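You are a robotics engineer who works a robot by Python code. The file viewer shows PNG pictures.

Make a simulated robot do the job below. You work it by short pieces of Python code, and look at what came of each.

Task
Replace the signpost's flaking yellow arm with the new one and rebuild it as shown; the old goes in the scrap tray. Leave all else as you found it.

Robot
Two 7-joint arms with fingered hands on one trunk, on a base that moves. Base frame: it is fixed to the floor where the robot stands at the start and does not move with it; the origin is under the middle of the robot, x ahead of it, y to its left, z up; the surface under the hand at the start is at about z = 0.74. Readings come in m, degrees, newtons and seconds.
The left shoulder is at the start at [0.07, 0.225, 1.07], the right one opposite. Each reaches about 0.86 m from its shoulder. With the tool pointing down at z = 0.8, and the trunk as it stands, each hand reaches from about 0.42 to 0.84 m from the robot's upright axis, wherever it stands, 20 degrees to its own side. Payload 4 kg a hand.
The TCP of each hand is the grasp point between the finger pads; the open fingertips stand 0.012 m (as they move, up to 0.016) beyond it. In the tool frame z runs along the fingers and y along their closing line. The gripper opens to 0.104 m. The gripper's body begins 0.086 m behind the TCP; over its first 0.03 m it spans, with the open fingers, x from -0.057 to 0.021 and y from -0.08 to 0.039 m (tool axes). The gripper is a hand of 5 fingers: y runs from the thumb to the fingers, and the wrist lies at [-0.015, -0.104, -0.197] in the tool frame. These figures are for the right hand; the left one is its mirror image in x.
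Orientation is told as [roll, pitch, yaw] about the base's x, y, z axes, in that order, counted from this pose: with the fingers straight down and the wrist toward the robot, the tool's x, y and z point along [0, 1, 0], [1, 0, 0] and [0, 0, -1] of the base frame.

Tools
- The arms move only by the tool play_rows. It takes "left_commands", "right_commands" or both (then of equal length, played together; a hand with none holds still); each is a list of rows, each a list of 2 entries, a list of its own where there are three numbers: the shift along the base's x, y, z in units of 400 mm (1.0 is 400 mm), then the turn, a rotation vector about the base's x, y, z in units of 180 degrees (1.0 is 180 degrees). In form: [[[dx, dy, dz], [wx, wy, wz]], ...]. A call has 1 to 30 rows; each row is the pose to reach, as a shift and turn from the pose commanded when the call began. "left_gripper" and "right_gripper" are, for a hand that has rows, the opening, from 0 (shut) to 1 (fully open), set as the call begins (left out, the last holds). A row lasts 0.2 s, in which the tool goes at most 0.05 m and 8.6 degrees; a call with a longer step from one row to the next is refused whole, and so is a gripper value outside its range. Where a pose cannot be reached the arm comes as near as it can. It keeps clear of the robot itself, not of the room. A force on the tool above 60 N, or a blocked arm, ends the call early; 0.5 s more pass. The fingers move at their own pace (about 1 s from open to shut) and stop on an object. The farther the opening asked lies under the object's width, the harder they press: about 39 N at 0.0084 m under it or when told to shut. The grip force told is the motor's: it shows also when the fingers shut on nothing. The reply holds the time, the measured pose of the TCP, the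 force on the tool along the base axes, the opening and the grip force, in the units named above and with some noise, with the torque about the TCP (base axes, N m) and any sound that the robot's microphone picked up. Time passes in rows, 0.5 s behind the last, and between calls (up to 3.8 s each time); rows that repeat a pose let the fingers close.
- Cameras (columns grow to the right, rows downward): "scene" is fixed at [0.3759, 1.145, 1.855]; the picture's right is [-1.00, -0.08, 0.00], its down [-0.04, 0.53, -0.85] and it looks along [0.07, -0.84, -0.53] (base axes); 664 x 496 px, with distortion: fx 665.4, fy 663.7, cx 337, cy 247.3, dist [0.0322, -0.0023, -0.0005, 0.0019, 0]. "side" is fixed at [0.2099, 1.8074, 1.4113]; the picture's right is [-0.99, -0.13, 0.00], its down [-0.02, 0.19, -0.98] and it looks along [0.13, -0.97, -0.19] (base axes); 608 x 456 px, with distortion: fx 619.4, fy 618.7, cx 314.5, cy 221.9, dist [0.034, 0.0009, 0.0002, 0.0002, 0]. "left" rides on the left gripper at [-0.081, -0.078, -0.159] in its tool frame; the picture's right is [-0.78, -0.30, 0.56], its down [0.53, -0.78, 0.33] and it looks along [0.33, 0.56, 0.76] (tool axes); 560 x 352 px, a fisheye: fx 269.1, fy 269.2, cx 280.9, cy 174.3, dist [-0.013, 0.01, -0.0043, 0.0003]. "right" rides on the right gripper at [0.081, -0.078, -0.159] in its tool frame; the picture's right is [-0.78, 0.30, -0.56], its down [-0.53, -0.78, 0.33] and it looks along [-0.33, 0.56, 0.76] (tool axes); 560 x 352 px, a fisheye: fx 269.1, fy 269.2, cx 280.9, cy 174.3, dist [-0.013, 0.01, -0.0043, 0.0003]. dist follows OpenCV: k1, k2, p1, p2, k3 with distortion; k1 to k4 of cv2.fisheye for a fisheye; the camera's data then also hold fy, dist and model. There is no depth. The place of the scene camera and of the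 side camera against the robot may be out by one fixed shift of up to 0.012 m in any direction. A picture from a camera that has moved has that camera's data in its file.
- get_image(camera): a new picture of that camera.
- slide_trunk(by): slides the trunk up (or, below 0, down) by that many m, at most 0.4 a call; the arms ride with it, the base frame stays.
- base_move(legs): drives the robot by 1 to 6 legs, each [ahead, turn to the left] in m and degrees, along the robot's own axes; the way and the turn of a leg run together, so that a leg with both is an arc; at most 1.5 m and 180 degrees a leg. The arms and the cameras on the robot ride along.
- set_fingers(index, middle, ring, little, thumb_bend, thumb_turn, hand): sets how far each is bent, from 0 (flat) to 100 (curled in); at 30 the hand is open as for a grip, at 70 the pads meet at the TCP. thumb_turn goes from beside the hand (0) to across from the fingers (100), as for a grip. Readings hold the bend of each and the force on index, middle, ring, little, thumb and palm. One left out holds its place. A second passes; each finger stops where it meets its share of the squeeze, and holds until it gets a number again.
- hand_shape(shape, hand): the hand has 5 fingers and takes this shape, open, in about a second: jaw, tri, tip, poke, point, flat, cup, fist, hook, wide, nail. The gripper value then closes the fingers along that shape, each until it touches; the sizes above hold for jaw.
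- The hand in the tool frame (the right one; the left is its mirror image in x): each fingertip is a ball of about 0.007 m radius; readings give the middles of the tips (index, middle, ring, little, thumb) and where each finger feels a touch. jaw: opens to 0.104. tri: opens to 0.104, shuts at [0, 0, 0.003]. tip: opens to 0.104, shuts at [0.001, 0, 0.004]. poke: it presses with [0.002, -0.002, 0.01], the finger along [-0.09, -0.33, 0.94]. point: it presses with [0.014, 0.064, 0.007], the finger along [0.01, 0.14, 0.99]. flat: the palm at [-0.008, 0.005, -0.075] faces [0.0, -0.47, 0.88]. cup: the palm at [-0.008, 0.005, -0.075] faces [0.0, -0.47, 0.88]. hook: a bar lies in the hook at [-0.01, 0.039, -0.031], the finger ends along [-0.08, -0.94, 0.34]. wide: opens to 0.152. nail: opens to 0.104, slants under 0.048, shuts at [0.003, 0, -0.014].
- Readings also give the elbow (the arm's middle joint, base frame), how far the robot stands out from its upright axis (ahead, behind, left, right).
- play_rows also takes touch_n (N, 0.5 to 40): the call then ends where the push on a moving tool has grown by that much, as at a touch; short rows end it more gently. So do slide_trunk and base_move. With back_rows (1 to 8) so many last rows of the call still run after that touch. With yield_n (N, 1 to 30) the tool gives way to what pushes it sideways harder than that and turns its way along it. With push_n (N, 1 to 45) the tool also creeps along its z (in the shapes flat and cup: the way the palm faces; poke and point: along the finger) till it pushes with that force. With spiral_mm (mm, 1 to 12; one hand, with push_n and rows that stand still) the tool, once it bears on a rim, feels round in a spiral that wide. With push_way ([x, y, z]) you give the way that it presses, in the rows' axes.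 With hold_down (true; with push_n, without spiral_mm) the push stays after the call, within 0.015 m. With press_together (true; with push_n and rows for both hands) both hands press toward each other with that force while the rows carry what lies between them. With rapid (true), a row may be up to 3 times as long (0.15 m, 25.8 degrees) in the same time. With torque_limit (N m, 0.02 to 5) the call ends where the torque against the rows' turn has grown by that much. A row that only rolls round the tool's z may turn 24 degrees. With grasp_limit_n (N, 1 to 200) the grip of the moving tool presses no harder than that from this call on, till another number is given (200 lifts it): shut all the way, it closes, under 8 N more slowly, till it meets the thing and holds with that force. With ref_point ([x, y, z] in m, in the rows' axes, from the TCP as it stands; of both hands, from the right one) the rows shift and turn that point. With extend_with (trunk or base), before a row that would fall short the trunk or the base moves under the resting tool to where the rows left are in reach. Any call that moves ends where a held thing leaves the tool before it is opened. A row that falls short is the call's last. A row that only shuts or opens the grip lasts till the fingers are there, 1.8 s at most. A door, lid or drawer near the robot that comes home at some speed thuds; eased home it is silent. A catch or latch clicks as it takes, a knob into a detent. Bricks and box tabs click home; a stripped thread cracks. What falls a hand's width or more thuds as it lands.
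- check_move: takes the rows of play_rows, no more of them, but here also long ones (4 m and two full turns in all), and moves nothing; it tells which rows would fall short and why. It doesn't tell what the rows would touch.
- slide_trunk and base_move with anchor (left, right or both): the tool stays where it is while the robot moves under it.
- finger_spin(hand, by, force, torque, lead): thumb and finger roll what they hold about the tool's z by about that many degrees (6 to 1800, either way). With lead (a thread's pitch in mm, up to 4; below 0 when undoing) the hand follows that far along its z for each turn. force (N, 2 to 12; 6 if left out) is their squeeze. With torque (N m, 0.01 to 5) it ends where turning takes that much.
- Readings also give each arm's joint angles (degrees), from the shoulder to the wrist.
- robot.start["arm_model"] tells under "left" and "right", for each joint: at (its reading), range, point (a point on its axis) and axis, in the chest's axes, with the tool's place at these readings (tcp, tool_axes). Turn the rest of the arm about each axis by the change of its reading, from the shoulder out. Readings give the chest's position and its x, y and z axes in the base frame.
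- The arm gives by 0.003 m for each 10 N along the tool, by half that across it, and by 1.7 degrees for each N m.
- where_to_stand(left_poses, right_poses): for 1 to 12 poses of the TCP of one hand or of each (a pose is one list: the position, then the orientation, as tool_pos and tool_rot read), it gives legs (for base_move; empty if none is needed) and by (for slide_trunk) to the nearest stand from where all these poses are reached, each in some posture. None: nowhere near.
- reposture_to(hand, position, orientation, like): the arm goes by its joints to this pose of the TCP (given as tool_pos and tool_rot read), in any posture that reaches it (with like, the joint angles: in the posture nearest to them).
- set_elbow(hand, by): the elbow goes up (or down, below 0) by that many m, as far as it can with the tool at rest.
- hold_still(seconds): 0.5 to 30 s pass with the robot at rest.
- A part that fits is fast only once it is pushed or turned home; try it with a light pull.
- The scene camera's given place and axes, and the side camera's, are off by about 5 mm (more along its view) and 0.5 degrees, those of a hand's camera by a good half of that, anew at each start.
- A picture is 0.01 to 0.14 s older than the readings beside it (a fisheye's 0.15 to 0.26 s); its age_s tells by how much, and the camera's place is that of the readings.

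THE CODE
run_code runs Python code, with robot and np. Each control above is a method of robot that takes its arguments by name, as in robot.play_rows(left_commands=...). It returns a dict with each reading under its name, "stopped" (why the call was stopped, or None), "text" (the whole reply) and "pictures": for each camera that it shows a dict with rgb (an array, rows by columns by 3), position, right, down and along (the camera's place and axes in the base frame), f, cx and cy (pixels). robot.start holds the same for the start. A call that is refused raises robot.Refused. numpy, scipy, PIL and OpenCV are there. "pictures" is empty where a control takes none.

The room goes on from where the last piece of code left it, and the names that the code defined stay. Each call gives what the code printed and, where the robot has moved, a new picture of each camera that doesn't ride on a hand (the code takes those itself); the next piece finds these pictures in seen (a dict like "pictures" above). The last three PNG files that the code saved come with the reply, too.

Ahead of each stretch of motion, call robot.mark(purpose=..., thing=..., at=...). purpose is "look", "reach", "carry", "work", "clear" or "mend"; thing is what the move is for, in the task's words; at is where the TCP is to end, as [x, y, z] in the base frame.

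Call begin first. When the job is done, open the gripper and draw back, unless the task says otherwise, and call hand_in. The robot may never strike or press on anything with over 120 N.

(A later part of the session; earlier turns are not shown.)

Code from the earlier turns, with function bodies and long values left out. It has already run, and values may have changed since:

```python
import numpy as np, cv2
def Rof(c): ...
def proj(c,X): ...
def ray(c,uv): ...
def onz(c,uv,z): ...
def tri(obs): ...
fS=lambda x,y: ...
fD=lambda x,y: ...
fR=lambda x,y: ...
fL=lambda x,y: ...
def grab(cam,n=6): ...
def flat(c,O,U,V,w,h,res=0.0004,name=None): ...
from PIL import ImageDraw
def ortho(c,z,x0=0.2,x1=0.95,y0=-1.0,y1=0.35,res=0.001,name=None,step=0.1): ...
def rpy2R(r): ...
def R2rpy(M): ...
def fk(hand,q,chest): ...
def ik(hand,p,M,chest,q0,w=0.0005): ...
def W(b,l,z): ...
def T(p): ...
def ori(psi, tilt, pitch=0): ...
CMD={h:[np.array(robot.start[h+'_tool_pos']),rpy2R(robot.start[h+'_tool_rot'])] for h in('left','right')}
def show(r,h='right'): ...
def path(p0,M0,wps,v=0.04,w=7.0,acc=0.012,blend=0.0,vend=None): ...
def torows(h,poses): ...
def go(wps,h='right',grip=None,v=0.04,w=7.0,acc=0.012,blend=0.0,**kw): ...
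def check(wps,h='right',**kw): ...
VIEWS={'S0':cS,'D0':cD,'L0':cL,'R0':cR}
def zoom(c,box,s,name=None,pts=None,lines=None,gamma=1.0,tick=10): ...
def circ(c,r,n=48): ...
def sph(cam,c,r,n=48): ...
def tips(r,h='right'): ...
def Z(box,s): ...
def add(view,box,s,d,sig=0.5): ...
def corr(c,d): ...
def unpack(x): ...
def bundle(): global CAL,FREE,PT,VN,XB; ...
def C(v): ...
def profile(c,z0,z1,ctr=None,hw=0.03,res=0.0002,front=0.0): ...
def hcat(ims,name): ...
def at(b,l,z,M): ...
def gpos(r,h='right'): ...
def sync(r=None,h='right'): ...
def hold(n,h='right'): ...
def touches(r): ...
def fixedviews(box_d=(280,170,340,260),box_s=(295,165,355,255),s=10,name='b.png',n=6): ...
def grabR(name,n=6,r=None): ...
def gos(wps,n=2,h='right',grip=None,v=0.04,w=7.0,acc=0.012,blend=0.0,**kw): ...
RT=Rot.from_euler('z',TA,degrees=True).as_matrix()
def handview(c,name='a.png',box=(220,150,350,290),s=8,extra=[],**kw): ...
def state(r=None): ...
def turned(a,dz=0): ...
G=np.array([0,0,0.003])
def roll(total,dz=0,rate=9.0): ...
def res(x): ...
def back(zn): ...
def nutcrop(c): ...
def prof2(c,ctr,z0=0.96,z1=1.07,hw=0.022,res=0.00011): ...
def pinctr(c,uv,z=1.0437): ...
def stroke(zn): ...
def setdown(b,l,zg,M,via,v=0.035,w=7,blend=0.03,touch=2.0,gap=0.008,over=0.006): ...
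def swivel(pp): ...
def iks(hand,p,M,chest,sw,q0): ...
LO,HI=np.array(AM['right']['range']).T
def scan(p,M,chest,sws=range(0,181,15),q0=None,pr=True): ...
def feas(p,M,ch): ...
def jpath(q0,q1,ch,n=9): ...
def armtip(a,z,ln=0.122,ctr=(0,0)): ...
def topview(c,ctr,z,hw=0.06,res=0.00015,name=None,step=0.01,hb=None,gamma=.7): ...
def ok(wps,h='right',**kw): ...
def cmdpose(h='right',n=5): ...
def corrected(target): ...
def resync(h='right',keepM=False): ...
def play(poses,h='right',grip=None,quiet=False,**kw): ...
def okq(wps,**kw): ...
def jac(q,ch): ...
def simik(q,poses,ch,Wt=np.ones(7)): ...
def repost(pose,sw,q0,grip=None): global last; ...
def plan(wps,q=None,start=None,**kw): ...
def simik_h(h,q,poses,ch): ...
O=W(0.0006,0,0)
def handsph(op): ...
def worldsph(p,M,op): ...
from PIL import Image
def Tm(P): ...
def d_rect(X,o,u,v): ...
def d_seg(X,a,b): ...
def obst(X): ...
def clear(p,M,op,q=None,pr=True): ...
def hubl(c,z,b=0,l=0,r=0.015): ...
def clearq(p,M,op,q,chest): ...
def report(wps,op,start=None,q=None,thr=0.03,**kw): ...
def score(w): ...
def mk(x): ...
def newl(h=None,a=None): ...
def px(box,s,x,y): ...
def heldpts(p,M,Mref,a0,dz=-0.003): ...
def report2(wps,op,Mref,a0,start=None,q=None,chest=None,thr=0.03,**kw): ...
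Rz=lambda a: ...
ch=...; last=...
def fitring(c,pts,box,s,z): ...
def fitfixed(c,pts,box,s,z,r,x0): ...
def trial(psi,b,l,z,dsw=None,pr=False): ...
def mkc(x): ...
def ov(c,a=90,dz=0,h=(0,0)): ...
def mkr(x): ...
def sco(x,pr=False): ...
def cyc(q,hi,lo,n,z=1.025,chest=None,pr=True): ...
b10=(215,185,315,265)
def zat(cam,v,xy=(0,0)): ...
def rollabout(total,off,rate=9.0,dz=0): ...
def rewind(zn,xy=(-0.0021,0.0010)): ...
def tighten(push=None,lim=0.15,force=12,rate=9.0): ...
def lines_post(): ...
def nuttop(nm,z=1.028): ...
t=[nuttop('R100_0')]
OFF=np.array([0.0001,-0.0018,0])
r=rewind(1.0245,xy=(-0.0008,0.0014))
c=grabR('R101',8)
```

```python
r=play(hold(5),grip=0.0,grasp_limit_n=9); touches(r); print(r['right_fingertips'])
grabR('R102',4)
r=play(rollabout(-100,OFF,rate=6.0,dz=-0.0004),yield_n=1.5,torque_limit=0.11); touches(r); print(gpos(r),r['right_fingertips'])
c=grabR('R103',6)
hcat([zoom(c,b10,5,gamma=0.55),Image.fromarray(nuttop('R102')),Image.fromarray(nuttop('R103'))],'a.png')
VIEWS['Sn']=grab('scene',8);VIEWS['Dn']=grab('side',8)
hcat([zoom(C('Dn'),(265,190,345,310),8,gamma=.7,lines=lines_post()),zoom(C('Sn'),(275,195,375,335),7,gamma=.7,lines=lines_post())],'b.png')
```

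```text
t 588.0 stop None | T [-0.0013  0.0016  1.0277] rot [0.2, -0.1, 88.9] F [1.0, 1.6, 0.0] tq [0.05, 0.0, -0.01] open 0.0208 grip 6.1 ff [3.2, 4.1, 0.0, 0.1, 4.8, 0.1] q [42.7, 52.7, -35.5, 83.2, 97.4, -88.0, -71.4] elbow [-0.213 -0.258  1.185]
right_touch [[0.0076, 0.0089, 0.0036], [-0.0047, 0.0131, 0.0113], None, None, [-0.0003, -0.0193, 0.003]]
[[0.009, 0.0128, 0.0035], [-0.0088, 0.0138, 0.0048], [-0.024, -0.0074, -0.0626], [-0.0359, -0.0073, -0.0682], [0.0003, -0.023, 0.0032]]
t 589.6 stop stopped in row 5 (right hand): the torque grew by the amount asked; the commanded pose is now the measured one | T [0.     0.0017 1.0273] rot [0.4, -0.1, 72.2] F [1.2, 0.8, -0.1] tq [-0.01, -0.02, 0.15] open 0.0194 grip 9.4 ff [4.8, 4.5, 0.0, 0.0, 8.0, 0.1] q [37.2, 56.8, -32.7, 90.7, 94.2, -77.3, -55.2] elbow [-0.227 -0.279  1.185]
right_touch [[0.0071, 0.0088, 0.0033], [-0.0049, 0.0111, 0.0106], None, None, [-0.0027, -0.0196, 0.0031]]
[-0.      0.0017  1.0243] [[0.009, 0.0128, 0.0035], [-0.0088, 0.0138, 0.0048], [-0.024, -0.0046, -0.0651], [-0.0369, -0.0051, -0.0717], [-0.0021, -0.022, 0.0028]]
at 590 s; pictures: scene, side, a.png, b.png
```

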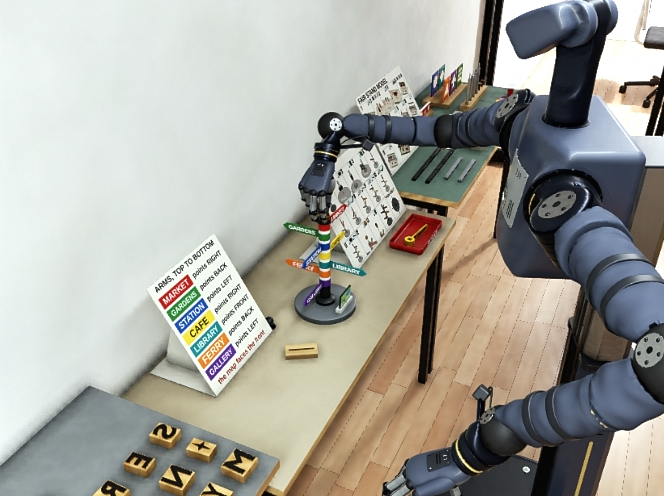

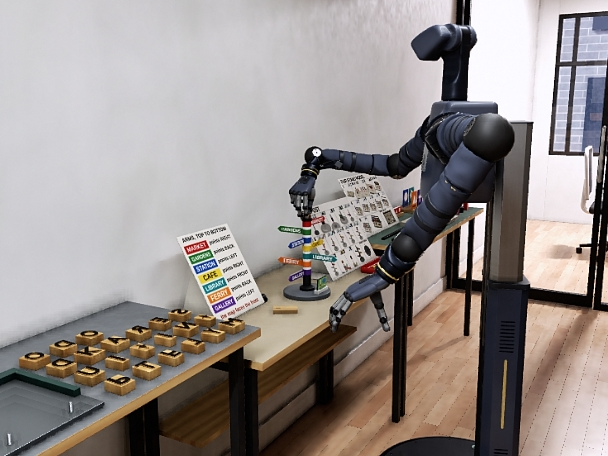

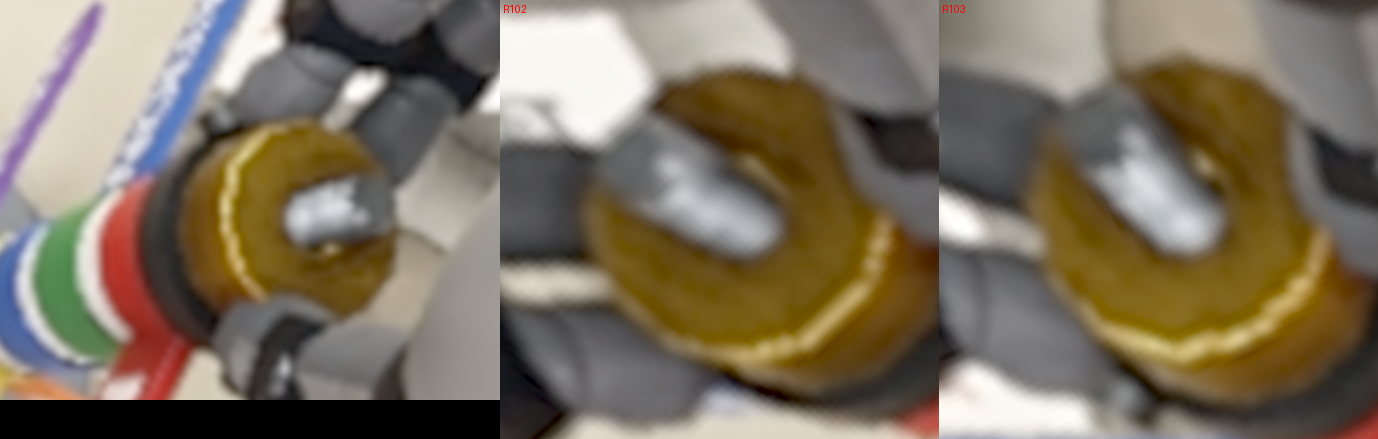

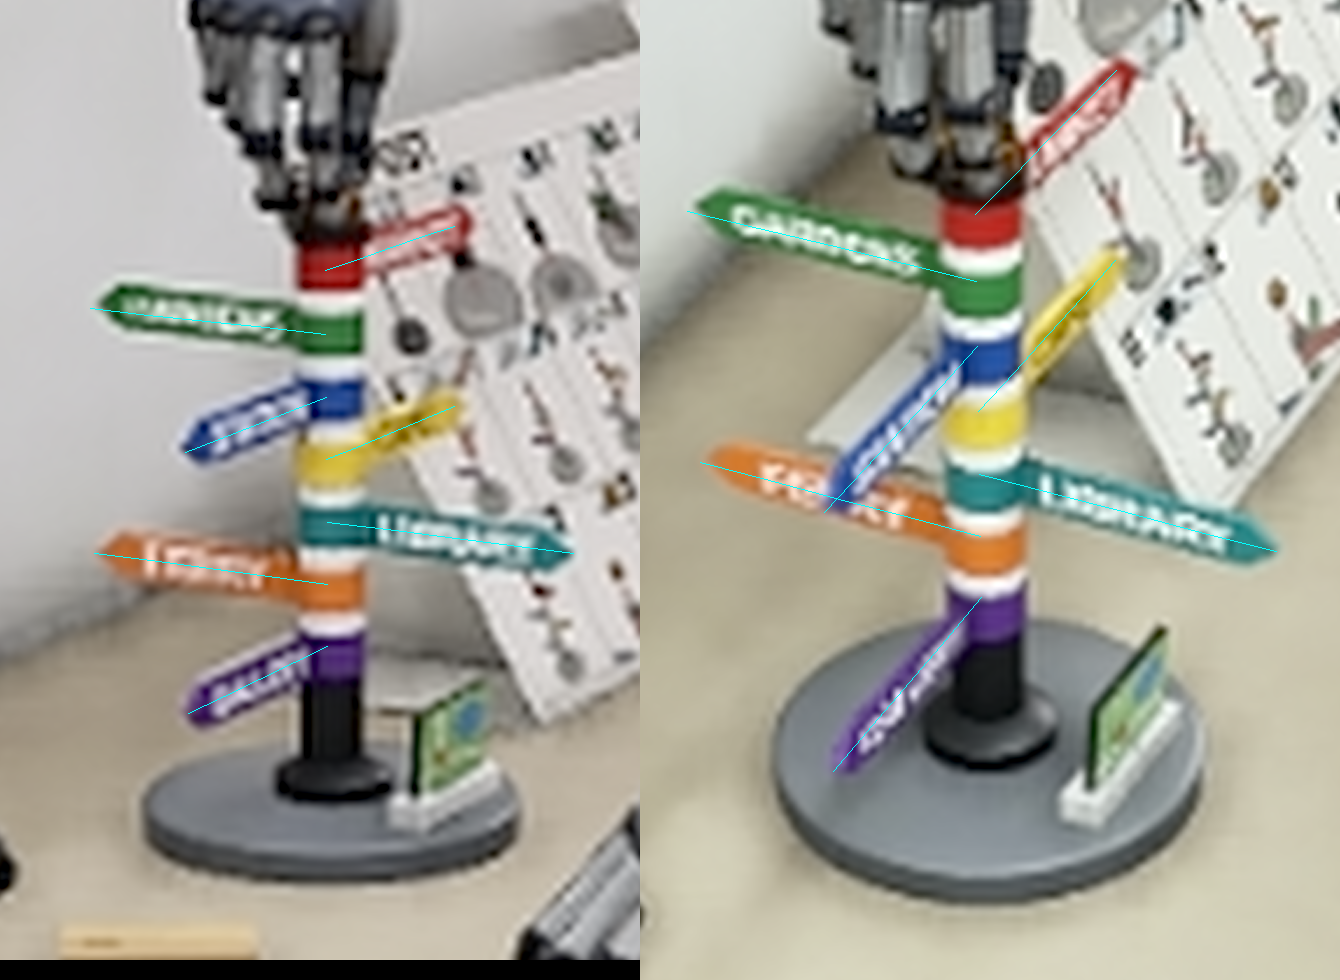

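```python
r=play(rollabout(-16,OFF,rate=2.0),grip=0.0,grasp_limit_n=12,yield_n=2.0,torque_limit=0.14); touches(r); print(gpos(r),r['right_fingertips'])
c=grabR('R104',6)
hcat([zoom(c,b10,5,gamma=0.55),Image.fromarray(nuttop('R103')),Image.fromarray(nuttop('R104'))],'a.png')
VIEWS['Sn']=grab('scene',8);VIEWS['Dn']=grab('side',8)
hcat([zoom(C('Dn'),(265,190,345,310),8,gamma=.7,lines=lines_post()),zoom(C('Sn'),(275,195,375,335),7,gamma=.7,lines=lines_post())],'b.png')
```

```text
t 593.1 stop None | T [0.0059 0.0008 1.0288] rot [0.1, -0.2, 56.2] F [2.2, -2.9, -0.4] tq [0.02, -0.03, 0.02] open 0.0143 grip 11.9 ff [6.6, 5.4, 0.0, 0.0, 10.7, 0.0] q [32.9, 60.2, -31.1, 97.1, 88.0, -67.8, -37.6] elbow [-0.239 -0.297  1.191]
right_touch [[0.0075, 0.0088, 0.0024], [-0.0058, 0.0061, 0.0102], None, None, [-0.0021, -0.0189, 0.0022]]
[0.0059 0.0008 1.0258] [[0.0087, 0.0108, 0.004], [-0.0084, 0.0084, 0.0032], [-0.0249, -0.005, -0.0662], [-0.0369, -0.0051, -0.0717], [-0.0032, -0.0194, 0.002]]
at 593 s; pictures: scene, side, a.png, b.png
```

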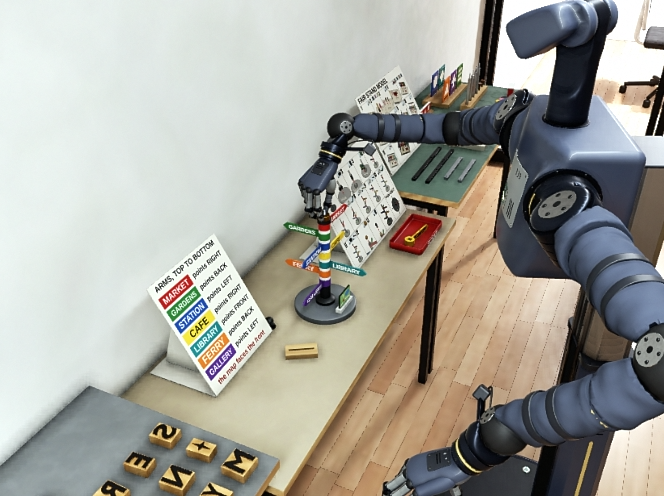

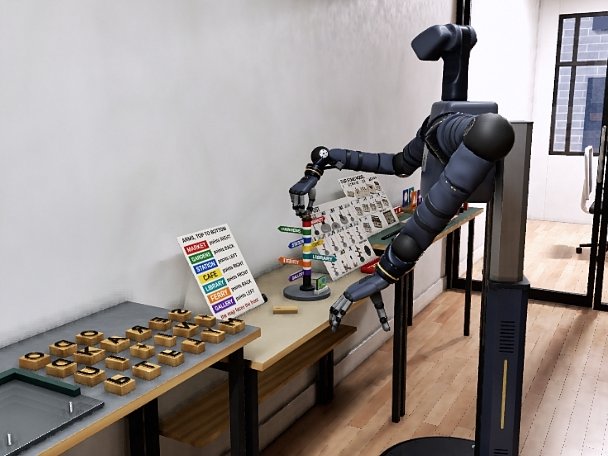

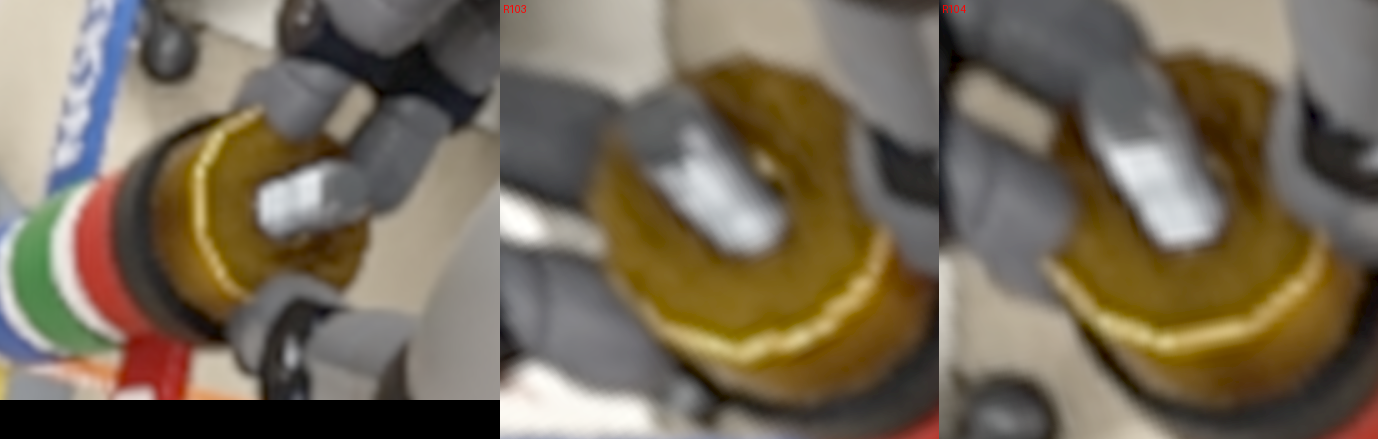

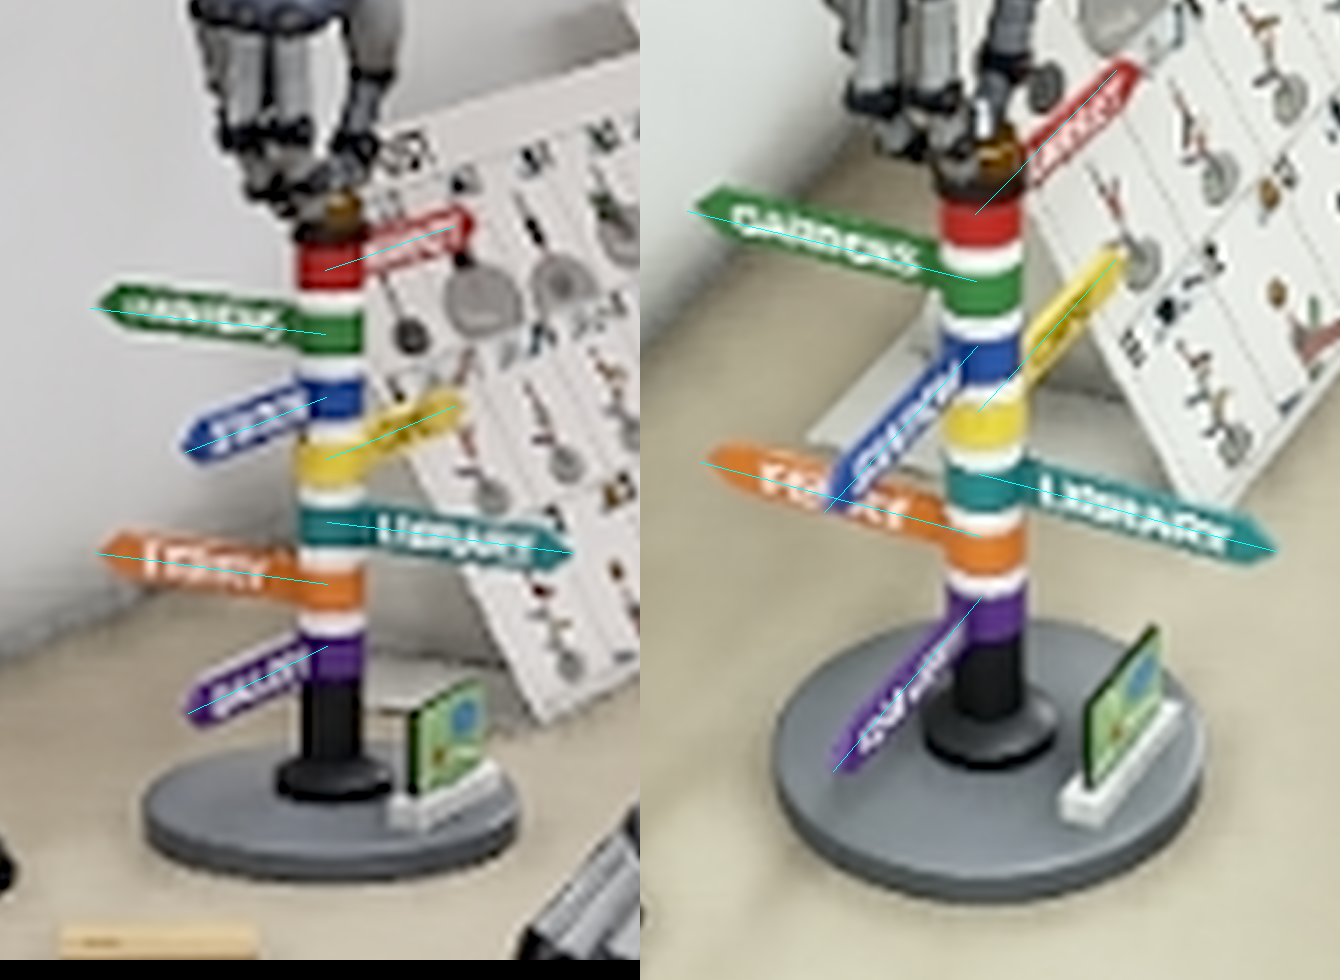

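```python
FB=W(0.096,0.139,0.7523); cand=[]
for k in VIEWS:
    if k[0]!='R' or 'tcp' not in VIEWS[k] or not k[1:].isdigit() or int(k[1:])<29: continue
    cc=C(k); uv=proj(cc,FB)[0]; d=np.linalg.norm(np.array(cc['position'])-FB)
    if 20<uv[0]<540 and 20<uv[1]<332 and cc['rgb'][int(uv[1]),int(uv[0])].mean()<110: cand.append((d,k,uv))
cand.sort(key=lambda x:x[0]); tiles=[]; BOX={}
for d,k,uv in cand[:24]:
    cc=C(k); b_=(int(uv[0])-22,int(uv[1])-22,int(uv[0])+22,int(uv[1])+22); BOX[k]=b_
    I=zoom(cc,b_,5,gamma=0.6,lines=[sph(cc,FB,0.0118)]); ImageDraw.Draw(I).text((3,3),'%s %.2f'%(k,d),fill=(255,0,0)); tiles.append(np.array(I))
while len(tiles)%6: tiles.append(tiles[0]*0)
Image.fromarray(np.concatenate([np.concatenate(tiles[i:i+6],1) for i in range(0,len(tiles),6)],0)).save('a.png')
```

```text
at 593 s; pictures: a.png
```

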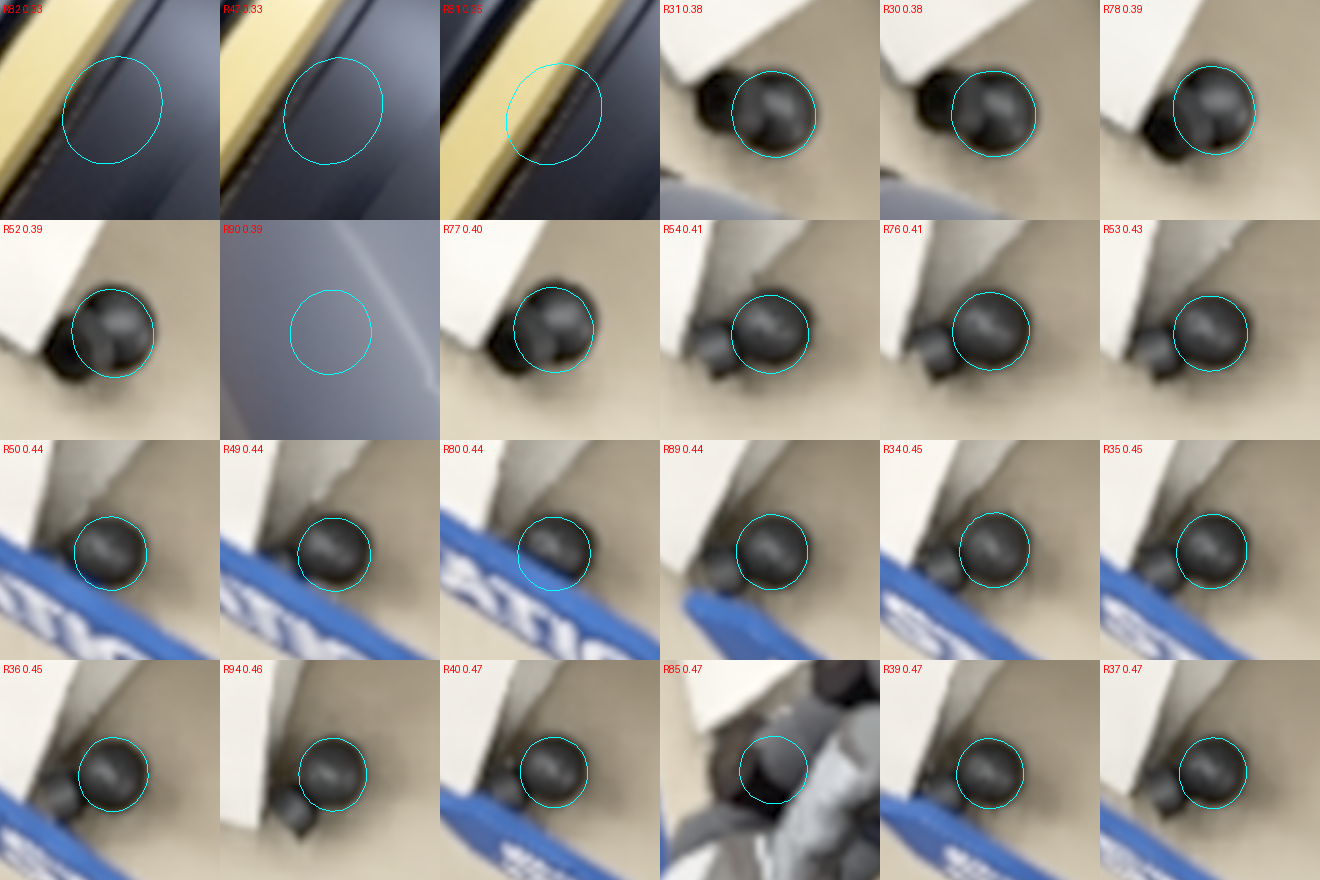

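```python
def top(nm,z,ctr=(0.09,0.145),hw=0.045,res=0.00018):
    cc=C(nm); im=flat(cc,W(ctr[0]+hw,ctr[1]+hw,z),RT@np.array([0,-1,0]),RT@np.array([-1,0,0]),2*hw,2*hw,res); im=((im/255.)**0.55*255).astype('uint8'); I=Image.fromarray(im); d=ImageDraw.Draw(I)
    for b in np.arange(round(ctr[0]-0.04,2),ctr[0]+0.041,0.01):
        for l in np.arange(round(ctr[1]-0.035,2),ctr[1]+0.041,0.01):
            x=(ctr[1]+hw-l)/res; y=(ctr[0]+hw-b)/res; d.line([(x-2,y),(x+2,y)],fill=(0,255,255)); d.line([(x,y-2),(x,y+2)],fill=(0,255,255))
        d.text((2,(ctr[0]+hw-b)/res-5),'%.2f'%b,fill=(255,0,0))
    for l in np.arange(round(ctr[1]-0.035,2),ctr[1]+0.041,0.02): d.text(((ctr[1]+hw-l)/res-10,2),'%.2f'%l,fill=(255,0,0))
    d.text((400,480),nm,fill=(255,0,0)); return np.array(I)
t=[top('R53',0.75),top('R76',0.75),top('R94',0.75),top('R53',0.742),top('R30',0.75),top('R78',0.75)]
Image.fromarray(np.concatenate([np.concatenate(t[:3],1),np.concatenate(t[3:],1)],0)).save('a.png')
for k in ('R53','R76','R94','R30','R78'): print(k,T(C(k)['position']).round(3))
```

```text
R53 [-0.076 -0.017  1.111]
R76 [-0.075 -0.016  1.095]
R94 [-0.044  0.101  1.194]
R30 [-0.244  0.188  0.912]
R78 [-0.224  0.252  0.935]
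at 593 s; pictures: a.png
```

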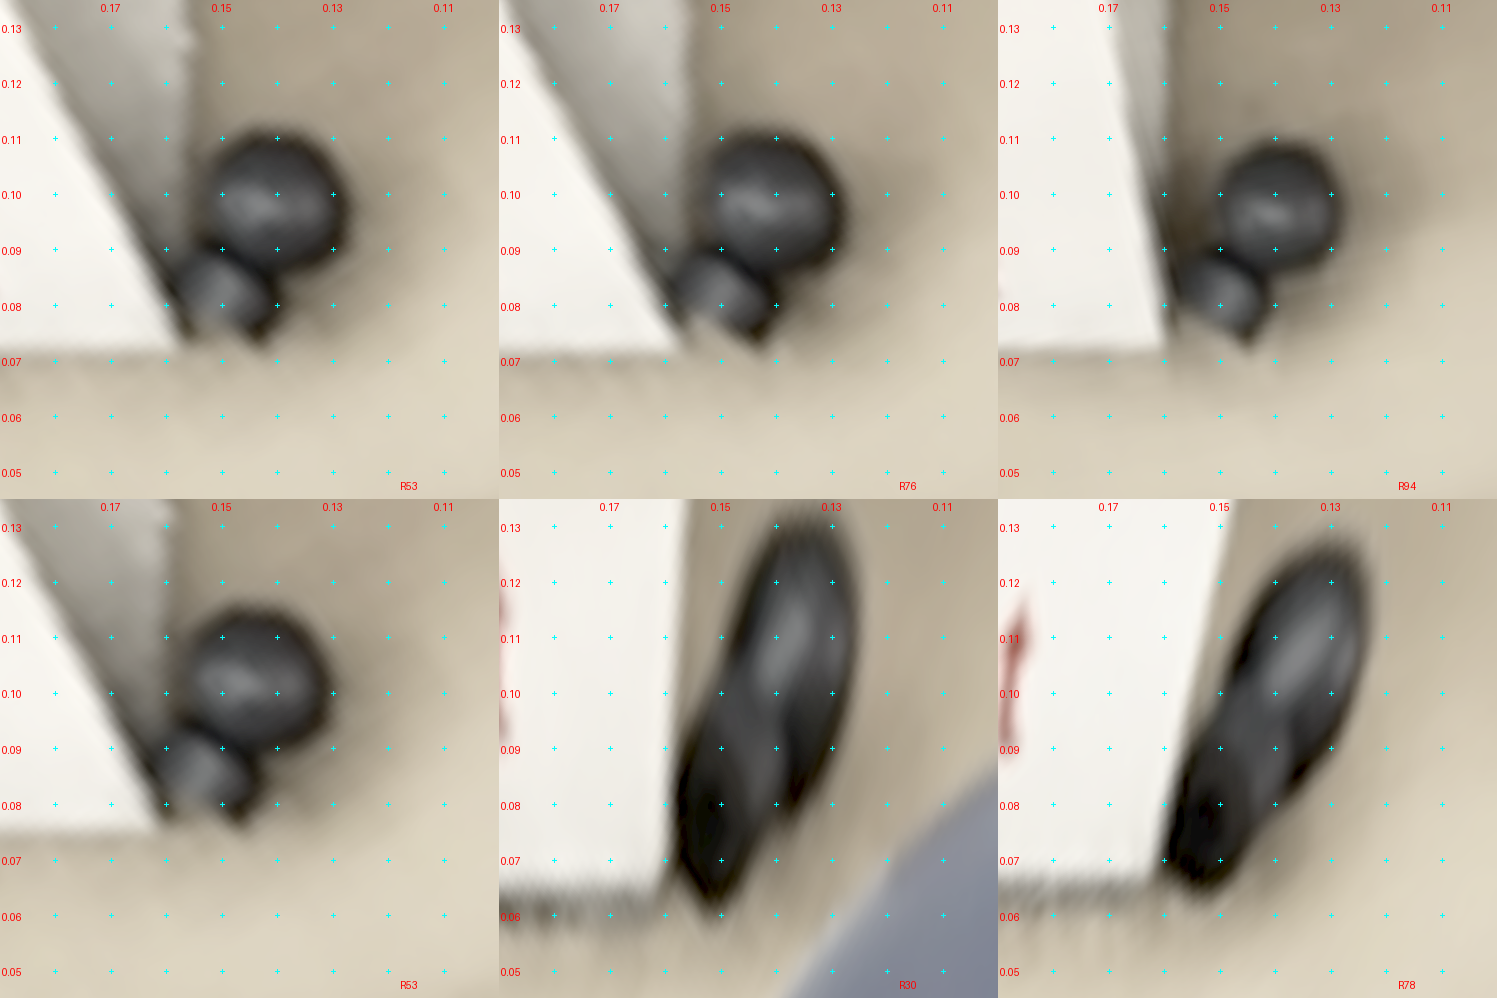

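```python
FC=np.array([0.0968,0.139,0.7523]); fa=np.radians(147); FU=np.array([np.cos(fa)*np.cos(0.13),np.sin(fa)*np.cos(0.13),-np.sin(0.13)])
def obst2(X):
    D=obst(X); 
    D['stack']=d_seg(X,(0,0,.76),(0,0,1.015))-.017
    rr=np.hypot(X[:,0],X[:,1]); D['base']=np.hypot(np.maximum(rr-0.077,0),np.maximum(X[:,2]-0.756,0))
    D['sock']=d_seg(X,FC+FU*0.015,FC+FU*0.018)-0.0100
    D['prop']=d_rect(X,(0.078,0.160,0.742),(0.15,0,0),(0,0.23,0))-0.001
    return D
def Tf(P): return (np.array(P)-np.r_[O[:2],0])@RT
print(Tf([W(0.1,0.2,0.8)]))
def hclear(p,M,op,mirror=False):
    S=handsph(op).copy(); 
    if mirror: S[:,0]*=-1
    r=S[:,3].copy(); r[[2,3,4,9,10,11,26,27,28]]+=0.003; D=obst2(Tf(p+S[:,:3]@M.T))
    return {k:(round(float((v-r).min()),4),int((v-r).argmin())) for k,v in D.items()}
res={}
for mirror in (False,True):
    out=[]
    for psi in range(-180,180,10):
        for tilt in range(-40,41,10):
            for pitch in (-20,-10,0,10,20):
                M=ori(psi,tilt,pitch); p,_=at(FC[0],FC[1],FC[2]+0.002,M); d=hclear(p,M,0.034,mirror); d2=hclear(p,M,0.02,mirror)
                tb=d.pop('table')[0]; sk=min(d.pop('sock')[0],d2['sock'][0]); d.pop('prop'); k=min(d,key=lambda k:d[k][0])
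                if tb>-0.0005 and sk>0.0 and d[k][0]>0.004: out.append((psi,tilt,pitch,k,d[k],sk))
    res[mirror]=out; print(mirror,len(out))
    for o in out: print('  ',o)
```

```text
[[0.1 0.2 0.8]]
False 0
True 0
at 593 s; pictures: none, as the robot has not moved
```

```python
for mirror in (False,True):
    out=[]
    for psi in range(-180,180,10):
        for tilt in range(-50,51,10):
            for pitch in (-30,-20,-10,0,10,20):
                M=ori(psi,tilt,pitch); p,_=at(FC[0],FC[1],FC[2]+0.002,M); d=hclear(p,M,0.032,mirror); d2=hclear(p,M,0.018,mirror)
                tb=d.pop('table')[0]; sk=min(d.pop('sock')[0],d2['sock'][0]); d.pop('prop'); k=min(d,key=lambda k:d[k][0])
                out.append((min(tb+0.002,sk+0.001,d[k][0]),psi,tilt,pitch,k,d[k],'sock',sk,'table',tb))
    out.sort(key=lambda x:-x[0]); print(mirror)
    for o in out[:25]: print('  ',o)
```

```text
False
   (0.0019, 60, 50, -10, 'orange', (0.0019, 31), 'sock', 0.0032, 'table', 0.0016)
   (0.0008000000000000001, 60, 50, 0, 'card', (0.0049, 0), 'sock', 0.0026, 'table', -0.0012)
   (0.0008000000000000001, 70, 50, 0, 'card', (0.0014, 0), 'sock', 0.0006, 'table', -0.0012)
   (0.0007, 60, 40, 0, 'orange', (0.0007, 23), 'sock', 0.0016, 'table', -0.0003)
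   (0.0001, 70, 40, 0, 'card', (0.0001, 2), 'sock', -0.0005, 'table', -0.0003)
   (-0.001, 60, 30, 10, 'card', (-0.0005, 6), 'sock', 0.0001, 'table', -0.003)
   (-0.001, 70, 50, -10, 'card', (-0.001, 0), 'sock', 0.0014, 'table', 0.0016)
   (-0.0012, 60, 50, -20, 'card', (-0.0012, 2), 'sock', 0.0037, 'table', -0.0024)
   (-0.002, 10, 10, 20, 'card', (0.0078, 6), 'sock', -0.003, 'table', -0.004)
   (-0.002, 20, 10, 20, 'card', (0.002, 6), 'sock', -0.0011, 'table', -0.004)
   (-0.0021000000000000003, 50, 40, 10, 'orange', (-0.0004, 23), 'sock', 0.0032, 'table', -0.0041)
   (-0.0021000000000000003, 60, 40, 10, 'card', (0.0071, 0), 'sock', 0.001, 'table', -0.0041)
   (-0.0021000000000000003, 70, 40, 10, 'card', (0.0035, 0), 'sock', -0.0013, 'table', -0.0041)
   (-0.0024, -140, -30, 10, 'card', (-0.0024, 24), 'sock', -0.0033, 'table', -0.003)
   (-0.0026, 80, 40, 10, 'card', (-0.001, 2), 'sock', -0.0036, 'table', -0.0041)
   (-0.0028, 30, 10, 20, 'card', (-0.0028, 20), 'sock', 0.0009, 'table', -0.004)
   (-0.0031, 60, 30, 0, 'green', (-0.0031, 24), 'sock', 0.0007, 'table', 0.0009)
   (-0.0031, 80, 50, 0, 'wall', (-0.0031, 24), 'sock', -0.0014, 'table', -0.0012)
   (-0.0031000000000000003, 50, 50, 10, 'orange', (-0.0004, 23), 'sock', 0.0041, 'table', -0.0051)
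   (-0.0031000000000000003, 60, 50, 10, 'card', (0.0073, 0), 'sock', 0.002, 'table', -0.0051)
   (-0.0031000000000000003, 70, 50, 10, 'card', (0.0037, 0), 'sock', -0.0002, 'table', -0.0051)
   (-0.0033, -180, -50, -10, 'card', (0.0087, 7), 'sock', -0.0043, 'table', 0.0016)
   (-0.0033, -130, -20, 20, 'card', (0.0009, 27), 'sock', -0.0023, 'table', -0.0053)
   (-0.0033, -120, -20, 20, 'card', (-0.003, 27), 'sock', 0.0001, 'table', -0.0053)
   (-0.0033, 10, 20, 20, 'green', (0.0066, 24), 'sock', -0.003, 'table', -0.0053)
True
   (0.0008000000000000001, 70, 50, 0, 'card', (0.0014, 7), 'sock', 0.0006, 'table', -0.0012)
   (0.0004, 60, 40, 0, 'orange', (0.0004, 23), 'sock', 0.0016, 'table', -0.0003)
   (-0.0002, 60, 50, 0, 'orange', (-0.0002, 23), 'sock', 0.0026, 'table', -0.0012)
   (-0.001, -130, -30, 10, 'wall', (0.0053, 24), 'sock', -0.0009, 'table', -0.003)
   (-0.001, 70, 50, -10, 'card', (-0.001, 7), 'sock', 0.0014, 'table', 0.0016)
   (-0.0022, -180, -50, -20, 'wall', (0.0014, 24), 'sock', -0.0032, 'table', -0.0024)
   (-0.0023, -140, -30, 10, 'wall', (0.0102, 24), 'sock', -0.0033, 'table', -0.003)
   (-0.0026, 70, 40, 0, 'card', (-0.0026, 17), 'sock', -0.0005, 'table', -0.0003)
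   (-0.0031000000000000003, 50, 50, 10, 'orange', (0.0004, 23), 'sock', 0.0041, 'table', -0.0051)
   (-0.0031000000000000003, 60, 50, 10, 'card', (-0.0016, 19), 'sock', 0.002, 'table', -0.0051)
   (-0.0033, -180, -50, -10, 'card', (0.0087, 0), 'sock', -0.0043, 'table', 0.0016)
   (-0.0033, -130, -20, 20, 'card', (0.0009, 27), 'sock', -0.0023, 'table', -0.0053)
   (-0.0034000000000000002, 170, -30, -20, 'card', (0.0035, 0), 'sock', -0.0044, 'table', -0.0024)
   (-0.0034999999999999996, 170, -40, -20, 'card', (0.0044, 0), 'sock', -0.0045, 'table', -0.0024)
   (-0.0036, -150, -40, 10, 'wall', (0.0021, 24), 'sock', -0.0046, 'table', -0.0041)
   (-0.0036, -80, -50, 0, 'card', (-0.0035, 31), 'sock', -0.0046, 'table', -0.0012)
   (-0.0037, 10, 30, 10, 'green', (-0.0037, 24), 'sock', -0.0044, 'table', -0.003)
   (-0.0037999999999999996, -140, -20, 20, 'card', (0.0047, 27), 'sock', -0.0048, 'table', -0.0053)
   (-0.0037999999999999996, 160, -20, -20, 'card', (-0.0008, 0), 'sock', -0.0048, 'table', -0.0024)
   (-0.004, -90, -40, 10, 'card', (-0.004, 31), 'sock', -0.0013, 'table', -0.0041)
   (-0.004, -80, 40, 10, 'card', (-0.004, 26), 'sock', -0.0035, 'table', -0.0041)
   (-0.0042, -80, -40, -10, 'card', (-0.0029, 26), 'sock', -0.0052, 'table', 0.0016)
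   (-0.0042, 150, -20, -30, 'card', (-0.0036, 0), 'sock', -0.0052, 'table', -0.0062)
   (-0.0042, 160, -30, -30, 'wall', (-0.001, 30), 'sock', -0.0044, 'table', -0.0062)
   (-0.0042, 170, -40, -30, 'wall', (-0.0023, 30), 'sock', -0.0035, 'table', -0.0062)
at 593 s; pictures: none, as the robot has not moved
```

```python
FM=FC+FU*0.0075
def fclear(q,chest,hand='right'):
    pp=fk(hand,q,chest)[2]; F=np.array([pp[3]+(pp[5]-pp[3])*s for s in np.linspace(0,1,12)]); r=np.linspace(.055,.042,12); D=obst2(Tf(F))
    return {k:(round(float((v-r).min()),4),int((v-r).argmin())) for k,v in D.items()}
out=[]
for psi in range(-60,1,5):
    for tilt in range(-40,21,5):
        for pitch in (-15,-10,-5,0,5,10):
            M=ori(psi,tilt,pitch); p,_=at(FM[0],FM[1],0.752,M); d=hclear(p,M,0.046)
            tb=d.pop('table')[0]; d.pop('sock'); d.pop('prop'); cd=d.pop('card'); k=min(d,key=lambda k:d[k][0])
            if tb>-0.0015: out.append((min(cd[0]+0.01,d[k][0]),psi,tilt,pitch,k,d[k],'card',cd,'table',tb))
out.sort(key=lambda x:-x[0]); qn=np.array(last['right_joint angles'])
for o in out[:30]:
    M=ori(*o[1:4]); p,_=at(FM[0],FM[1],0.752,M); s=''
    for cz in (1.3268,1.22):
        chest=np.array([0,0,cz])
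        for sw in (-40,-70):
            q,e=iks('right',p,M,chest,sw,np.array([40,15,-50,60,0,-60,90.])); f=fclear(q,chest); k=min(f,key=lambda k:f[k][0]); s+=' | %.2f %d e%.2f %s %.3f'%(cz,sw,e,k,f[k][0])
    print(o[1:],s)
```

```text
(-35, 0, 5, 'blue', (0.0145, 23), 'card', (0.0047, 25), 'table', 0.0004)  | 1.33 -40 e0.00 blue 0.007 | 1.33 -70 e0.00 blue 0.007 | 1.22 -40 e0.00 blue -0.008 | 1.22 -70 e0.00 blue -0.009
(-35, 0, 0, 'blue', (0.0164, 23), 'card', (0.0034, 25), 'table', 0.003)  | 1.33 -40 e0.00 blue 0.016 | 1.33 -70 e0.00 blue 0.016 | 1.22 -40 e0.00 blue 0.004 | 1.22 -70 e0.00 blue -0.001
(-30, 0, -5, 'blue', (0.0155, 23), 'card', (0.0034, 25), 'table', 0.0008)  | 1.33 -40 e0.00 blue 0.022 | 1.33 -70 e0.00 blue 0.021 | 1.22 -40 e0.00 blue 0.017 | 1.22 -70 e0.00 blue 0.009
(-40, -5, 5, 'blue', (0.0322, 23), 'card', (0.0033, 25), 'table', -0.0004)  | 1.33 -40 e0.12 blue 0.021 | 1.33 -70 e0.12 blue 0.021 | 1.22 -40 e0.00 blue 0.001 | 1.22 -70 e0.00 blue 0.001
(-40, 0, 5, 'blue', (0.0191, 23), 'card', (0.0033, 25), 'table', 0.0004)  | 1.33 -40 e0.02 blue 0.015 | 1.33 -70 e0.02 blue 0.015 | 1.22 -40 e0.00 blue -0.006 | 1.22 -70 e0.00 blue -0.007
(-35, -5, 5, 'blue', (0.0274, 23), 'card', (0.0024, 6), 'table', -0.0004)  | 1.33 -40 e0.07 blue 0.018 | 1.33 -70 e0.07 blue 0.018 | 1.22 -40 e0.00 blue -0.003 | 1.22 -70 e0.00 blue -0.003
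(-40, -5, 0, 'blue', (0.0348, 23), 'card', (0.002, 25), 'table', 0.0022)  | 1.33 -40 e0.12 blue 0.029 | 1.33 -70 e0.12 blue 0.029 | 1.22 -40 e0.00 blue 0.011 | 1.22 -70 e0.00 blue 0.006
(-40, 0, 0, 'blue', (0.0223, 23), 'card', (0.002, 25), 'table', 0.003)  | 1.33 -40 e0.02 blue 0.024 | 1.33 -70 e0.02 blue 0.024 | 1.22 -40 e0.00 blue 0.006 | 1.22 -70 e0.00 blue 0.002
(-35, -5, -5, 'blue', (0.0337, 23), 'card', (0.002, 25), 'table', 0.0008)  | 1.33 -40 e0.07 blue 0.037 | 1.33 -70 e0.07 blue 0.037 | 1.22 -40 e0.00 blue 0.022 | 1.22 -70 e0.00 blue 0.014
(-35, 0, -5, 'blue', (0.0221, 23), 'card', (0.002, 25), 'table', 0.0008)  | 1.33 -40 e0.00 blue 0.029 | 1.33 -70 e0.00 blue 0.028 | 1.22 -40 e0.00 blue 0.018 | 1.22 -70 e0.00 blue 0.011
(-35, 5, -5, 'blue', (0.0121, 23), 'card', (0.002, 25), 'table', 0.0008)  | 1.33 -40 e0.00 blue 0.021 | 1.33 -70 e0.00 blue 0.019 | 1.22 -40 e0.00 blue 0.017 | 1.22 -70 e0.00 blue 0.011
(-30, -5, -5, 'blue', (0.0271, 23), 'card', (0.0019, 5), 'table', 0.0008)  | 1.33 -40 e0.01 blue 0.034 | 1.33 -70 e0.01 blue 0.034 | 1.22 -40 e0.00 blue 0.019 | 1.22 -70 e0.00 blue 0.012
(-45, -10, 5, 'blue', (0.0505, 23), 'card', (0.0017, 25), 'table', -0.0012)  | 1.33 -40 e0.26 blue 0.028 | 1.33 -70 e0.26 blue 0.028 | 1.22 -40 e0.00 blue 0.011 | 1.22 -70 e0.00 blue 0.011
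(-45, -5, 5, 'blue', (0.0371, 23), 'card', (0.0017, 25), 'table', -0.0004)  | 1.33 -40 e0.16 blue 0.023 | 1.33 -70 e0.16 blue 0.023 | 1.22 -40 e0.00 blue 0.002 | 1.22 -70 e0.00 blue 0.002
(-45, 0, 5, 'blue', (0.024, 23), 'card', (0.0017, 25), 'table', 0.0004)  | 1.33 -40 e0.06 blue 0.018 | 1.33 -70 e0.06 blue 0.018 | 1.22 -40 e0.00 blue -0.003 | 1.22 -70 e0.00 blue -0.004
(-45, 5, 5, 'blue', (0.0116, 23), 'card', (0.0017, 25), 'table', -0.0004)  | 1.33 -40 e0.00 blue 0.008 | 1.33 -70 e0.00 blue 0.007 | 1.22 -40 e0.00 blue -0.005 | 1.22 -70 e0.00 blue -0.008
(-35, -5, 0, 'blue', (0.0289, 23), 'card', (0.001, 6), 'table', 0.0022)  | 1.33 -40 e0.06 blue 0.026 | 1.33 -70 e0.06 blue 0.026 | 1.22 -40 e0.00 blue 0.008 | 1.22 -70 e0.00 blue 0.005
(-40, 5, 0, 'blue', (0.0109, 23), 'card', (0.002, 25), 'table', 0.0022)  | 1.33 -40 e0.00 blue 0.013 | 1.33 -70 e0.00 blue 0.012 | 1.22 -40 e0.00 blue 0.006 | 1.22 -70 e0.00 blue -0.000
(-30, 0, 0, 'blue', (0.0106, 23), 'card', (0.0047, 25), 'table', 0.003)  | 1.33 -40 e0.00 blue 0.010 | 1.33 -70 e0.00 blue 0.009 | 1.22 -40 e0.00 blue 0.003 | 1.22 -70 e0.00 blue -0.003
(-40, -5, -5, 'blue', (0.0402, 23), 'card', (0.0005, 25), 'table', 0.0008)  | 1.33 -40 e0.13 blue 0.039 | 1.33 -70 e0.13 blue 0.039 | 1.22 -40 e0.00 blue 0.023 | 1.22 -70 e0.00 blue 0.016
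(-40, 0, -5, 'blue', (0.0287, 23), 'card', (0.0005, 25), 'table', 0.0008)  | 1.33 -40 e0.03 blue 0.035 | 1.33 -70 e0.03 blue 0.035 | 1.22 -40 e0.00 blue 0.021 | 1.22 -70 e0.00 blue 0.014
(-40, 5, -5, 'blue', (0.0186, 23), 'card', (0.0005, 25), 'table', 0.0008)  | 1.33 -40 e0.00 blue 0.027 | 1.33 -70 e0.00 blue 0.026 | 1.22 -40 e0.00 blue 0.021 | 1.22 -70 e0.00 blue 0.012
(-40, 10, -5, 'blue', (0.011, 23), 'card', (0.0005, 25), 'table', 0.0008)  | 1.33 -40 e0.00 blue 0.023 | 1.33 -70 e0.00 blue 0.021 | 1.22 -40 e0.00 blue 0.020 | 1.22 -70 e0.00 blue 0.015
(-45, -5, 0, 'blue', (0.0406, 23), 'card', (0.0004, 25), 'table', 0.0022)  | 1.33 -40 e0.17 blue 0.031 | 1.33 -70 e0.17 blue 0.031 | 1.22 -40 e0.00 blue 0.012 | 1.22 -70 e0.00 blue 0.009
(-45, 0, 0, 'blue', (0.0282, 23), 'card', (0.0004, 25), 'table', 0.003)  | 1.33 -40 e0.07 blue 0.027 | 1.33 -70 e0.07 blue 0.027 | 1.22 -40 e0.00 blue 0.009 | 1.22 -70 e0.00 blue 0.006
(-45, 5, 0, 'blue', (0.0169, 23), 'card', (0.0004, 25), 'table', 0.0022)  | 1.33 -40 e0.00 blue 0.020 | 1.33 -70 e0.00 blue 0.019 | 1.22 -40 e0.00 blue 0.007 | 1.22 -70 e0.00 blue 0.002
(-50, -10, 5, 'purple', (0.0547, 15), 'card', (0.0, 25), 'table', -0.0012)  | 1.33 -40 e0.31 blue 0.029 | 1.33 -70 e0.31 blue 0.029 | 1.22 -40 e0.00 blue 0.017 | 1.22 -70 e0.00 blue 0.017
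(-50, -5, 5, 'blue', (0.0419, 23), 'card', (0.0, 25), 'table', -0.0004)  | 1.33 -40 e0.21 blue 0.025 | 1.33 -70 e0.21 blue 0.025 | 1.22 -40 e0.00 blue 0.004 | 1.22 -70 e0.00 blue 0.005
(-50, 0, 5, 'blue', (0.0289, 23), 'card', (0.0, 25), 'table', 0.0004)  | 1.33 -40 e0.10 blue 0.021 | 1.33 -70 e0.10 blue 0.021 | 1.22 -40 e0.00 blue 0.001 | 1.22 -70 e0.00 blue 0.000
(-50, 5, 5, 'blue', (0.0167, 23), 'card', (0.0, 25), 'table', -0.0004)  | 1.33 -40 e0.00 blue 0.016 | 1.33 -70 e0.00 blue 0.016 | 1.22 -40 e0.00 blue -0.004 | 1.22 -70 e0.00 blue -0.006
at 593 s; pictures: none, as the robot has not moved
```

```python
def report3(wps,op,start=None,q=None,chest=None,thr=0.03,skip=('sock','prop','table'),every=1,**kw):
    chest=ch if chest is None else chest; q=np.array(last['right_joint angles']) if q is None else q
    ps=path(*(start or CMD['right']),wps,**kw); Q=simik(q,ps,chest)
    for i,(p,qq) in enumerate(zip(ps,Q)):
        if i%every and i!=len(ps)-1: continue
        d=hclear(*p,op); f=fclear(qq,chest)
        print(T(p[0]+p[1]@G).round(3),qq.round().astype(int),{k:v for k,v in d.items() if v[0]<thr and k not in skip},'fore',{k:v[0] for k,v in f.items() if v[0]<thr and k not in skip})
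    print('margin',np.minimum(Q-LO,HI-Q).min(0).round(),'rows',len(ps),'sw',round(swivel(fk('right',Q[-1],chest)[2])))
    return Q
g=gpos(last); Mf=ori(-33,0,-6)
w=[at(0.001,0.001,1.05,ori(75,0))+(0.02,),at(0.001,0.001,1.072,ori(65,0)),at(0.05,0.11,1.06,ori(5,0,-4)),at(0.07,0.145,0.96,Mf),at(0.083,0.146,0.85,Mf)]
Q=report3(w,0.05,blend=0.02)
for dz in (0,0.05):
    chest=ch-[0,0,dz]; print('chest',chest)
    Q2=report3([at(FM[0],FM[1],0.785,Mf),at(FM[0],FM[1],0.752,Mf)],0.05,start=at(0.083,0.146,0.85-dz,Mf),q=Q[-1],chest=chest,v=0.02)
```

```text
[0.003 0.002 1.036] [ 33  61 -31  99  88 -68 -35] {'post': (0.0187, 25), 'red': (0.0203, 25), 'stack': (0.0122, 25)} fore {}
[0.001 0.001 1.051] [ 34  62 -30 101  87 -68 -31] {'post': (0.0215, 25), 'stack': (0.0229, 25)} fore {}
[0.001 0.001 1.064] [ 34  64 -30 104  85 -68 -24] {'post': (0.0276, 25)} fore {}
[0.003 0.006 1.071] [ 35  64 -30 106  80 -67 -14] {'post': (0.0285, 25)} fore {}
[0.009 0.019 1.07 ] [ 35  62 -31 108  72 -66  -3] {'post': (0.0203, 25)} fore {}
[0.015 0.031 1.069] [ 36  60 -32 109  65 -67   7] {'post': (0.0177, 25), 'stack': (0.0289, 25)} fore {}
[0.02  0.044 1.067] [ 37  57 -33 111  57 -69  17] {'post': (0.0227, 25)} fore {}
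[0.026 0.056 1.066] [ 38  54 -35 111  50 -73  26] {} fore {}
[0.031 0.069 1.065] [ 40  50 -36 111  42 -77  34] {} fore {}
[0.037 0.081 1.063] [ 41  46 -38 110  36 -81  41] {} fore {}
[0.043 0.094 1.062] [ 42  42 -39 109  30 -86  47] {} fore {}
[0.048 0.106 1.06 ] [ 44  38 -41 107  24 -90  53] {} fore {}
[0.053 0.114 1.047] [ 44  34 -43 104  18 -93  59] {} fore {}
[0.056 0.121 1.029] [ 44  31 -44 101  13 -95  65] {} fore {}
[0.06  0.127 1.011] [ 44  27 -46  96   8 -97  71] {} fore {}
[0.063 0.133 0.993] [ 44  24 -47  91   4 -99  76] {} fore {}
[0.067 0.14  0.975] [  44   20  -47   85    0 -101   82] {} fore {}
[0.071 0.145 0.952] [  44   16  -48   78   -2 -100   86] {} fore {}
[0.075 0.145 0.914] [ 42  15 -49  72  -4 -94  89] {} fore {}
[0.079 0.146 0.881] [ 42  13 -50  66  -5 -89  91] {} fore {}
[0.082 0.146 0.86 ] [ 41  12 -50  62  -5 -86  92] {'card': (0.0267, 2), 'blue': (0.0246, 22)} fore {}
[0.083 0.146 0.85 ] [ 41  12 -51  60  -6 -84  93] {'card': (0.0224, 2), 'blue': (0.0209, 22)} fore {}
margin [99. 35. 96. 33. 76. 14. 79.] rows 22 sw -44
chest [0.     0.     1.3247]
[0.084 0.145 0.838] [ 41  11 -51  57  -6 -82  93] {'card': (0.0185, 2), 'blue': (0.018, 22)} fore {}
[0.087 0.145 0.819] [ 41   9 -51  52  -7 -78  95] {'card': (0.0147, 2), 'blue': (0.0176, 23)} fore {}
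[0.089 0.144 0.8  ] [ 42   8 -52  46  -7 -74  96] {'card': (0.0123, 4), 'blue': (0.0146, 23)} fore {}
[0.091 0.143 0.78 ] [ 43   5 -52  39  -8 -69  98] {'card': (0.0111, 4), 'blue': (0.0142, 23)} fore {}
[0.091 0.143 0.762] [ 44   2 -53  31  -9 -64 100] {'card': (0.0084, 25), 'blue': (0.0172, 23)} fore {'blue': 0.0282}
[0.091 0.143 0.752] [ 45   0 -53  25  -9 -61 101] {'card': (0.0037, 25), 'blue': (0.0209, 23)} fore {'blue': 0.0281}
margin [107.  23.  94.  23. 155.  33.  71.] rows 6 sw -45
chest [0.     0.     1.2747]
[0.087 0.144 0.792] [ 42  11 -51  57  -6 -82  93] {'card': (0.0108, 4), 'blue': (0.0149, 23)} fore {}
[0.091 0.143 0.776] [ 42  10 -51  53  -6 -79  94] {'card': (0.0113, 4), 'blue': (0.0144, 23)} fore {'blue': 0.0266}
[0.091 0.143 0.76 ] [ 42   9 -51  48  -7 -76  95] {'card': (0.0075, 25), 'blue': (0.0178, 23)} fore {'blue': 0.0238}
[0.091 0.143 0.752] [ 42   8 -52  46  -7 -74  96] {'card': (0.0037, 25), 'blue': (0.0209, 23)} fore {'blue': 0.0232}
margin [108.  31.  95.  44. 157.  33.  76.] rows 4 sw -45
at 593 s; pictures: none, as the robot has not moved
```

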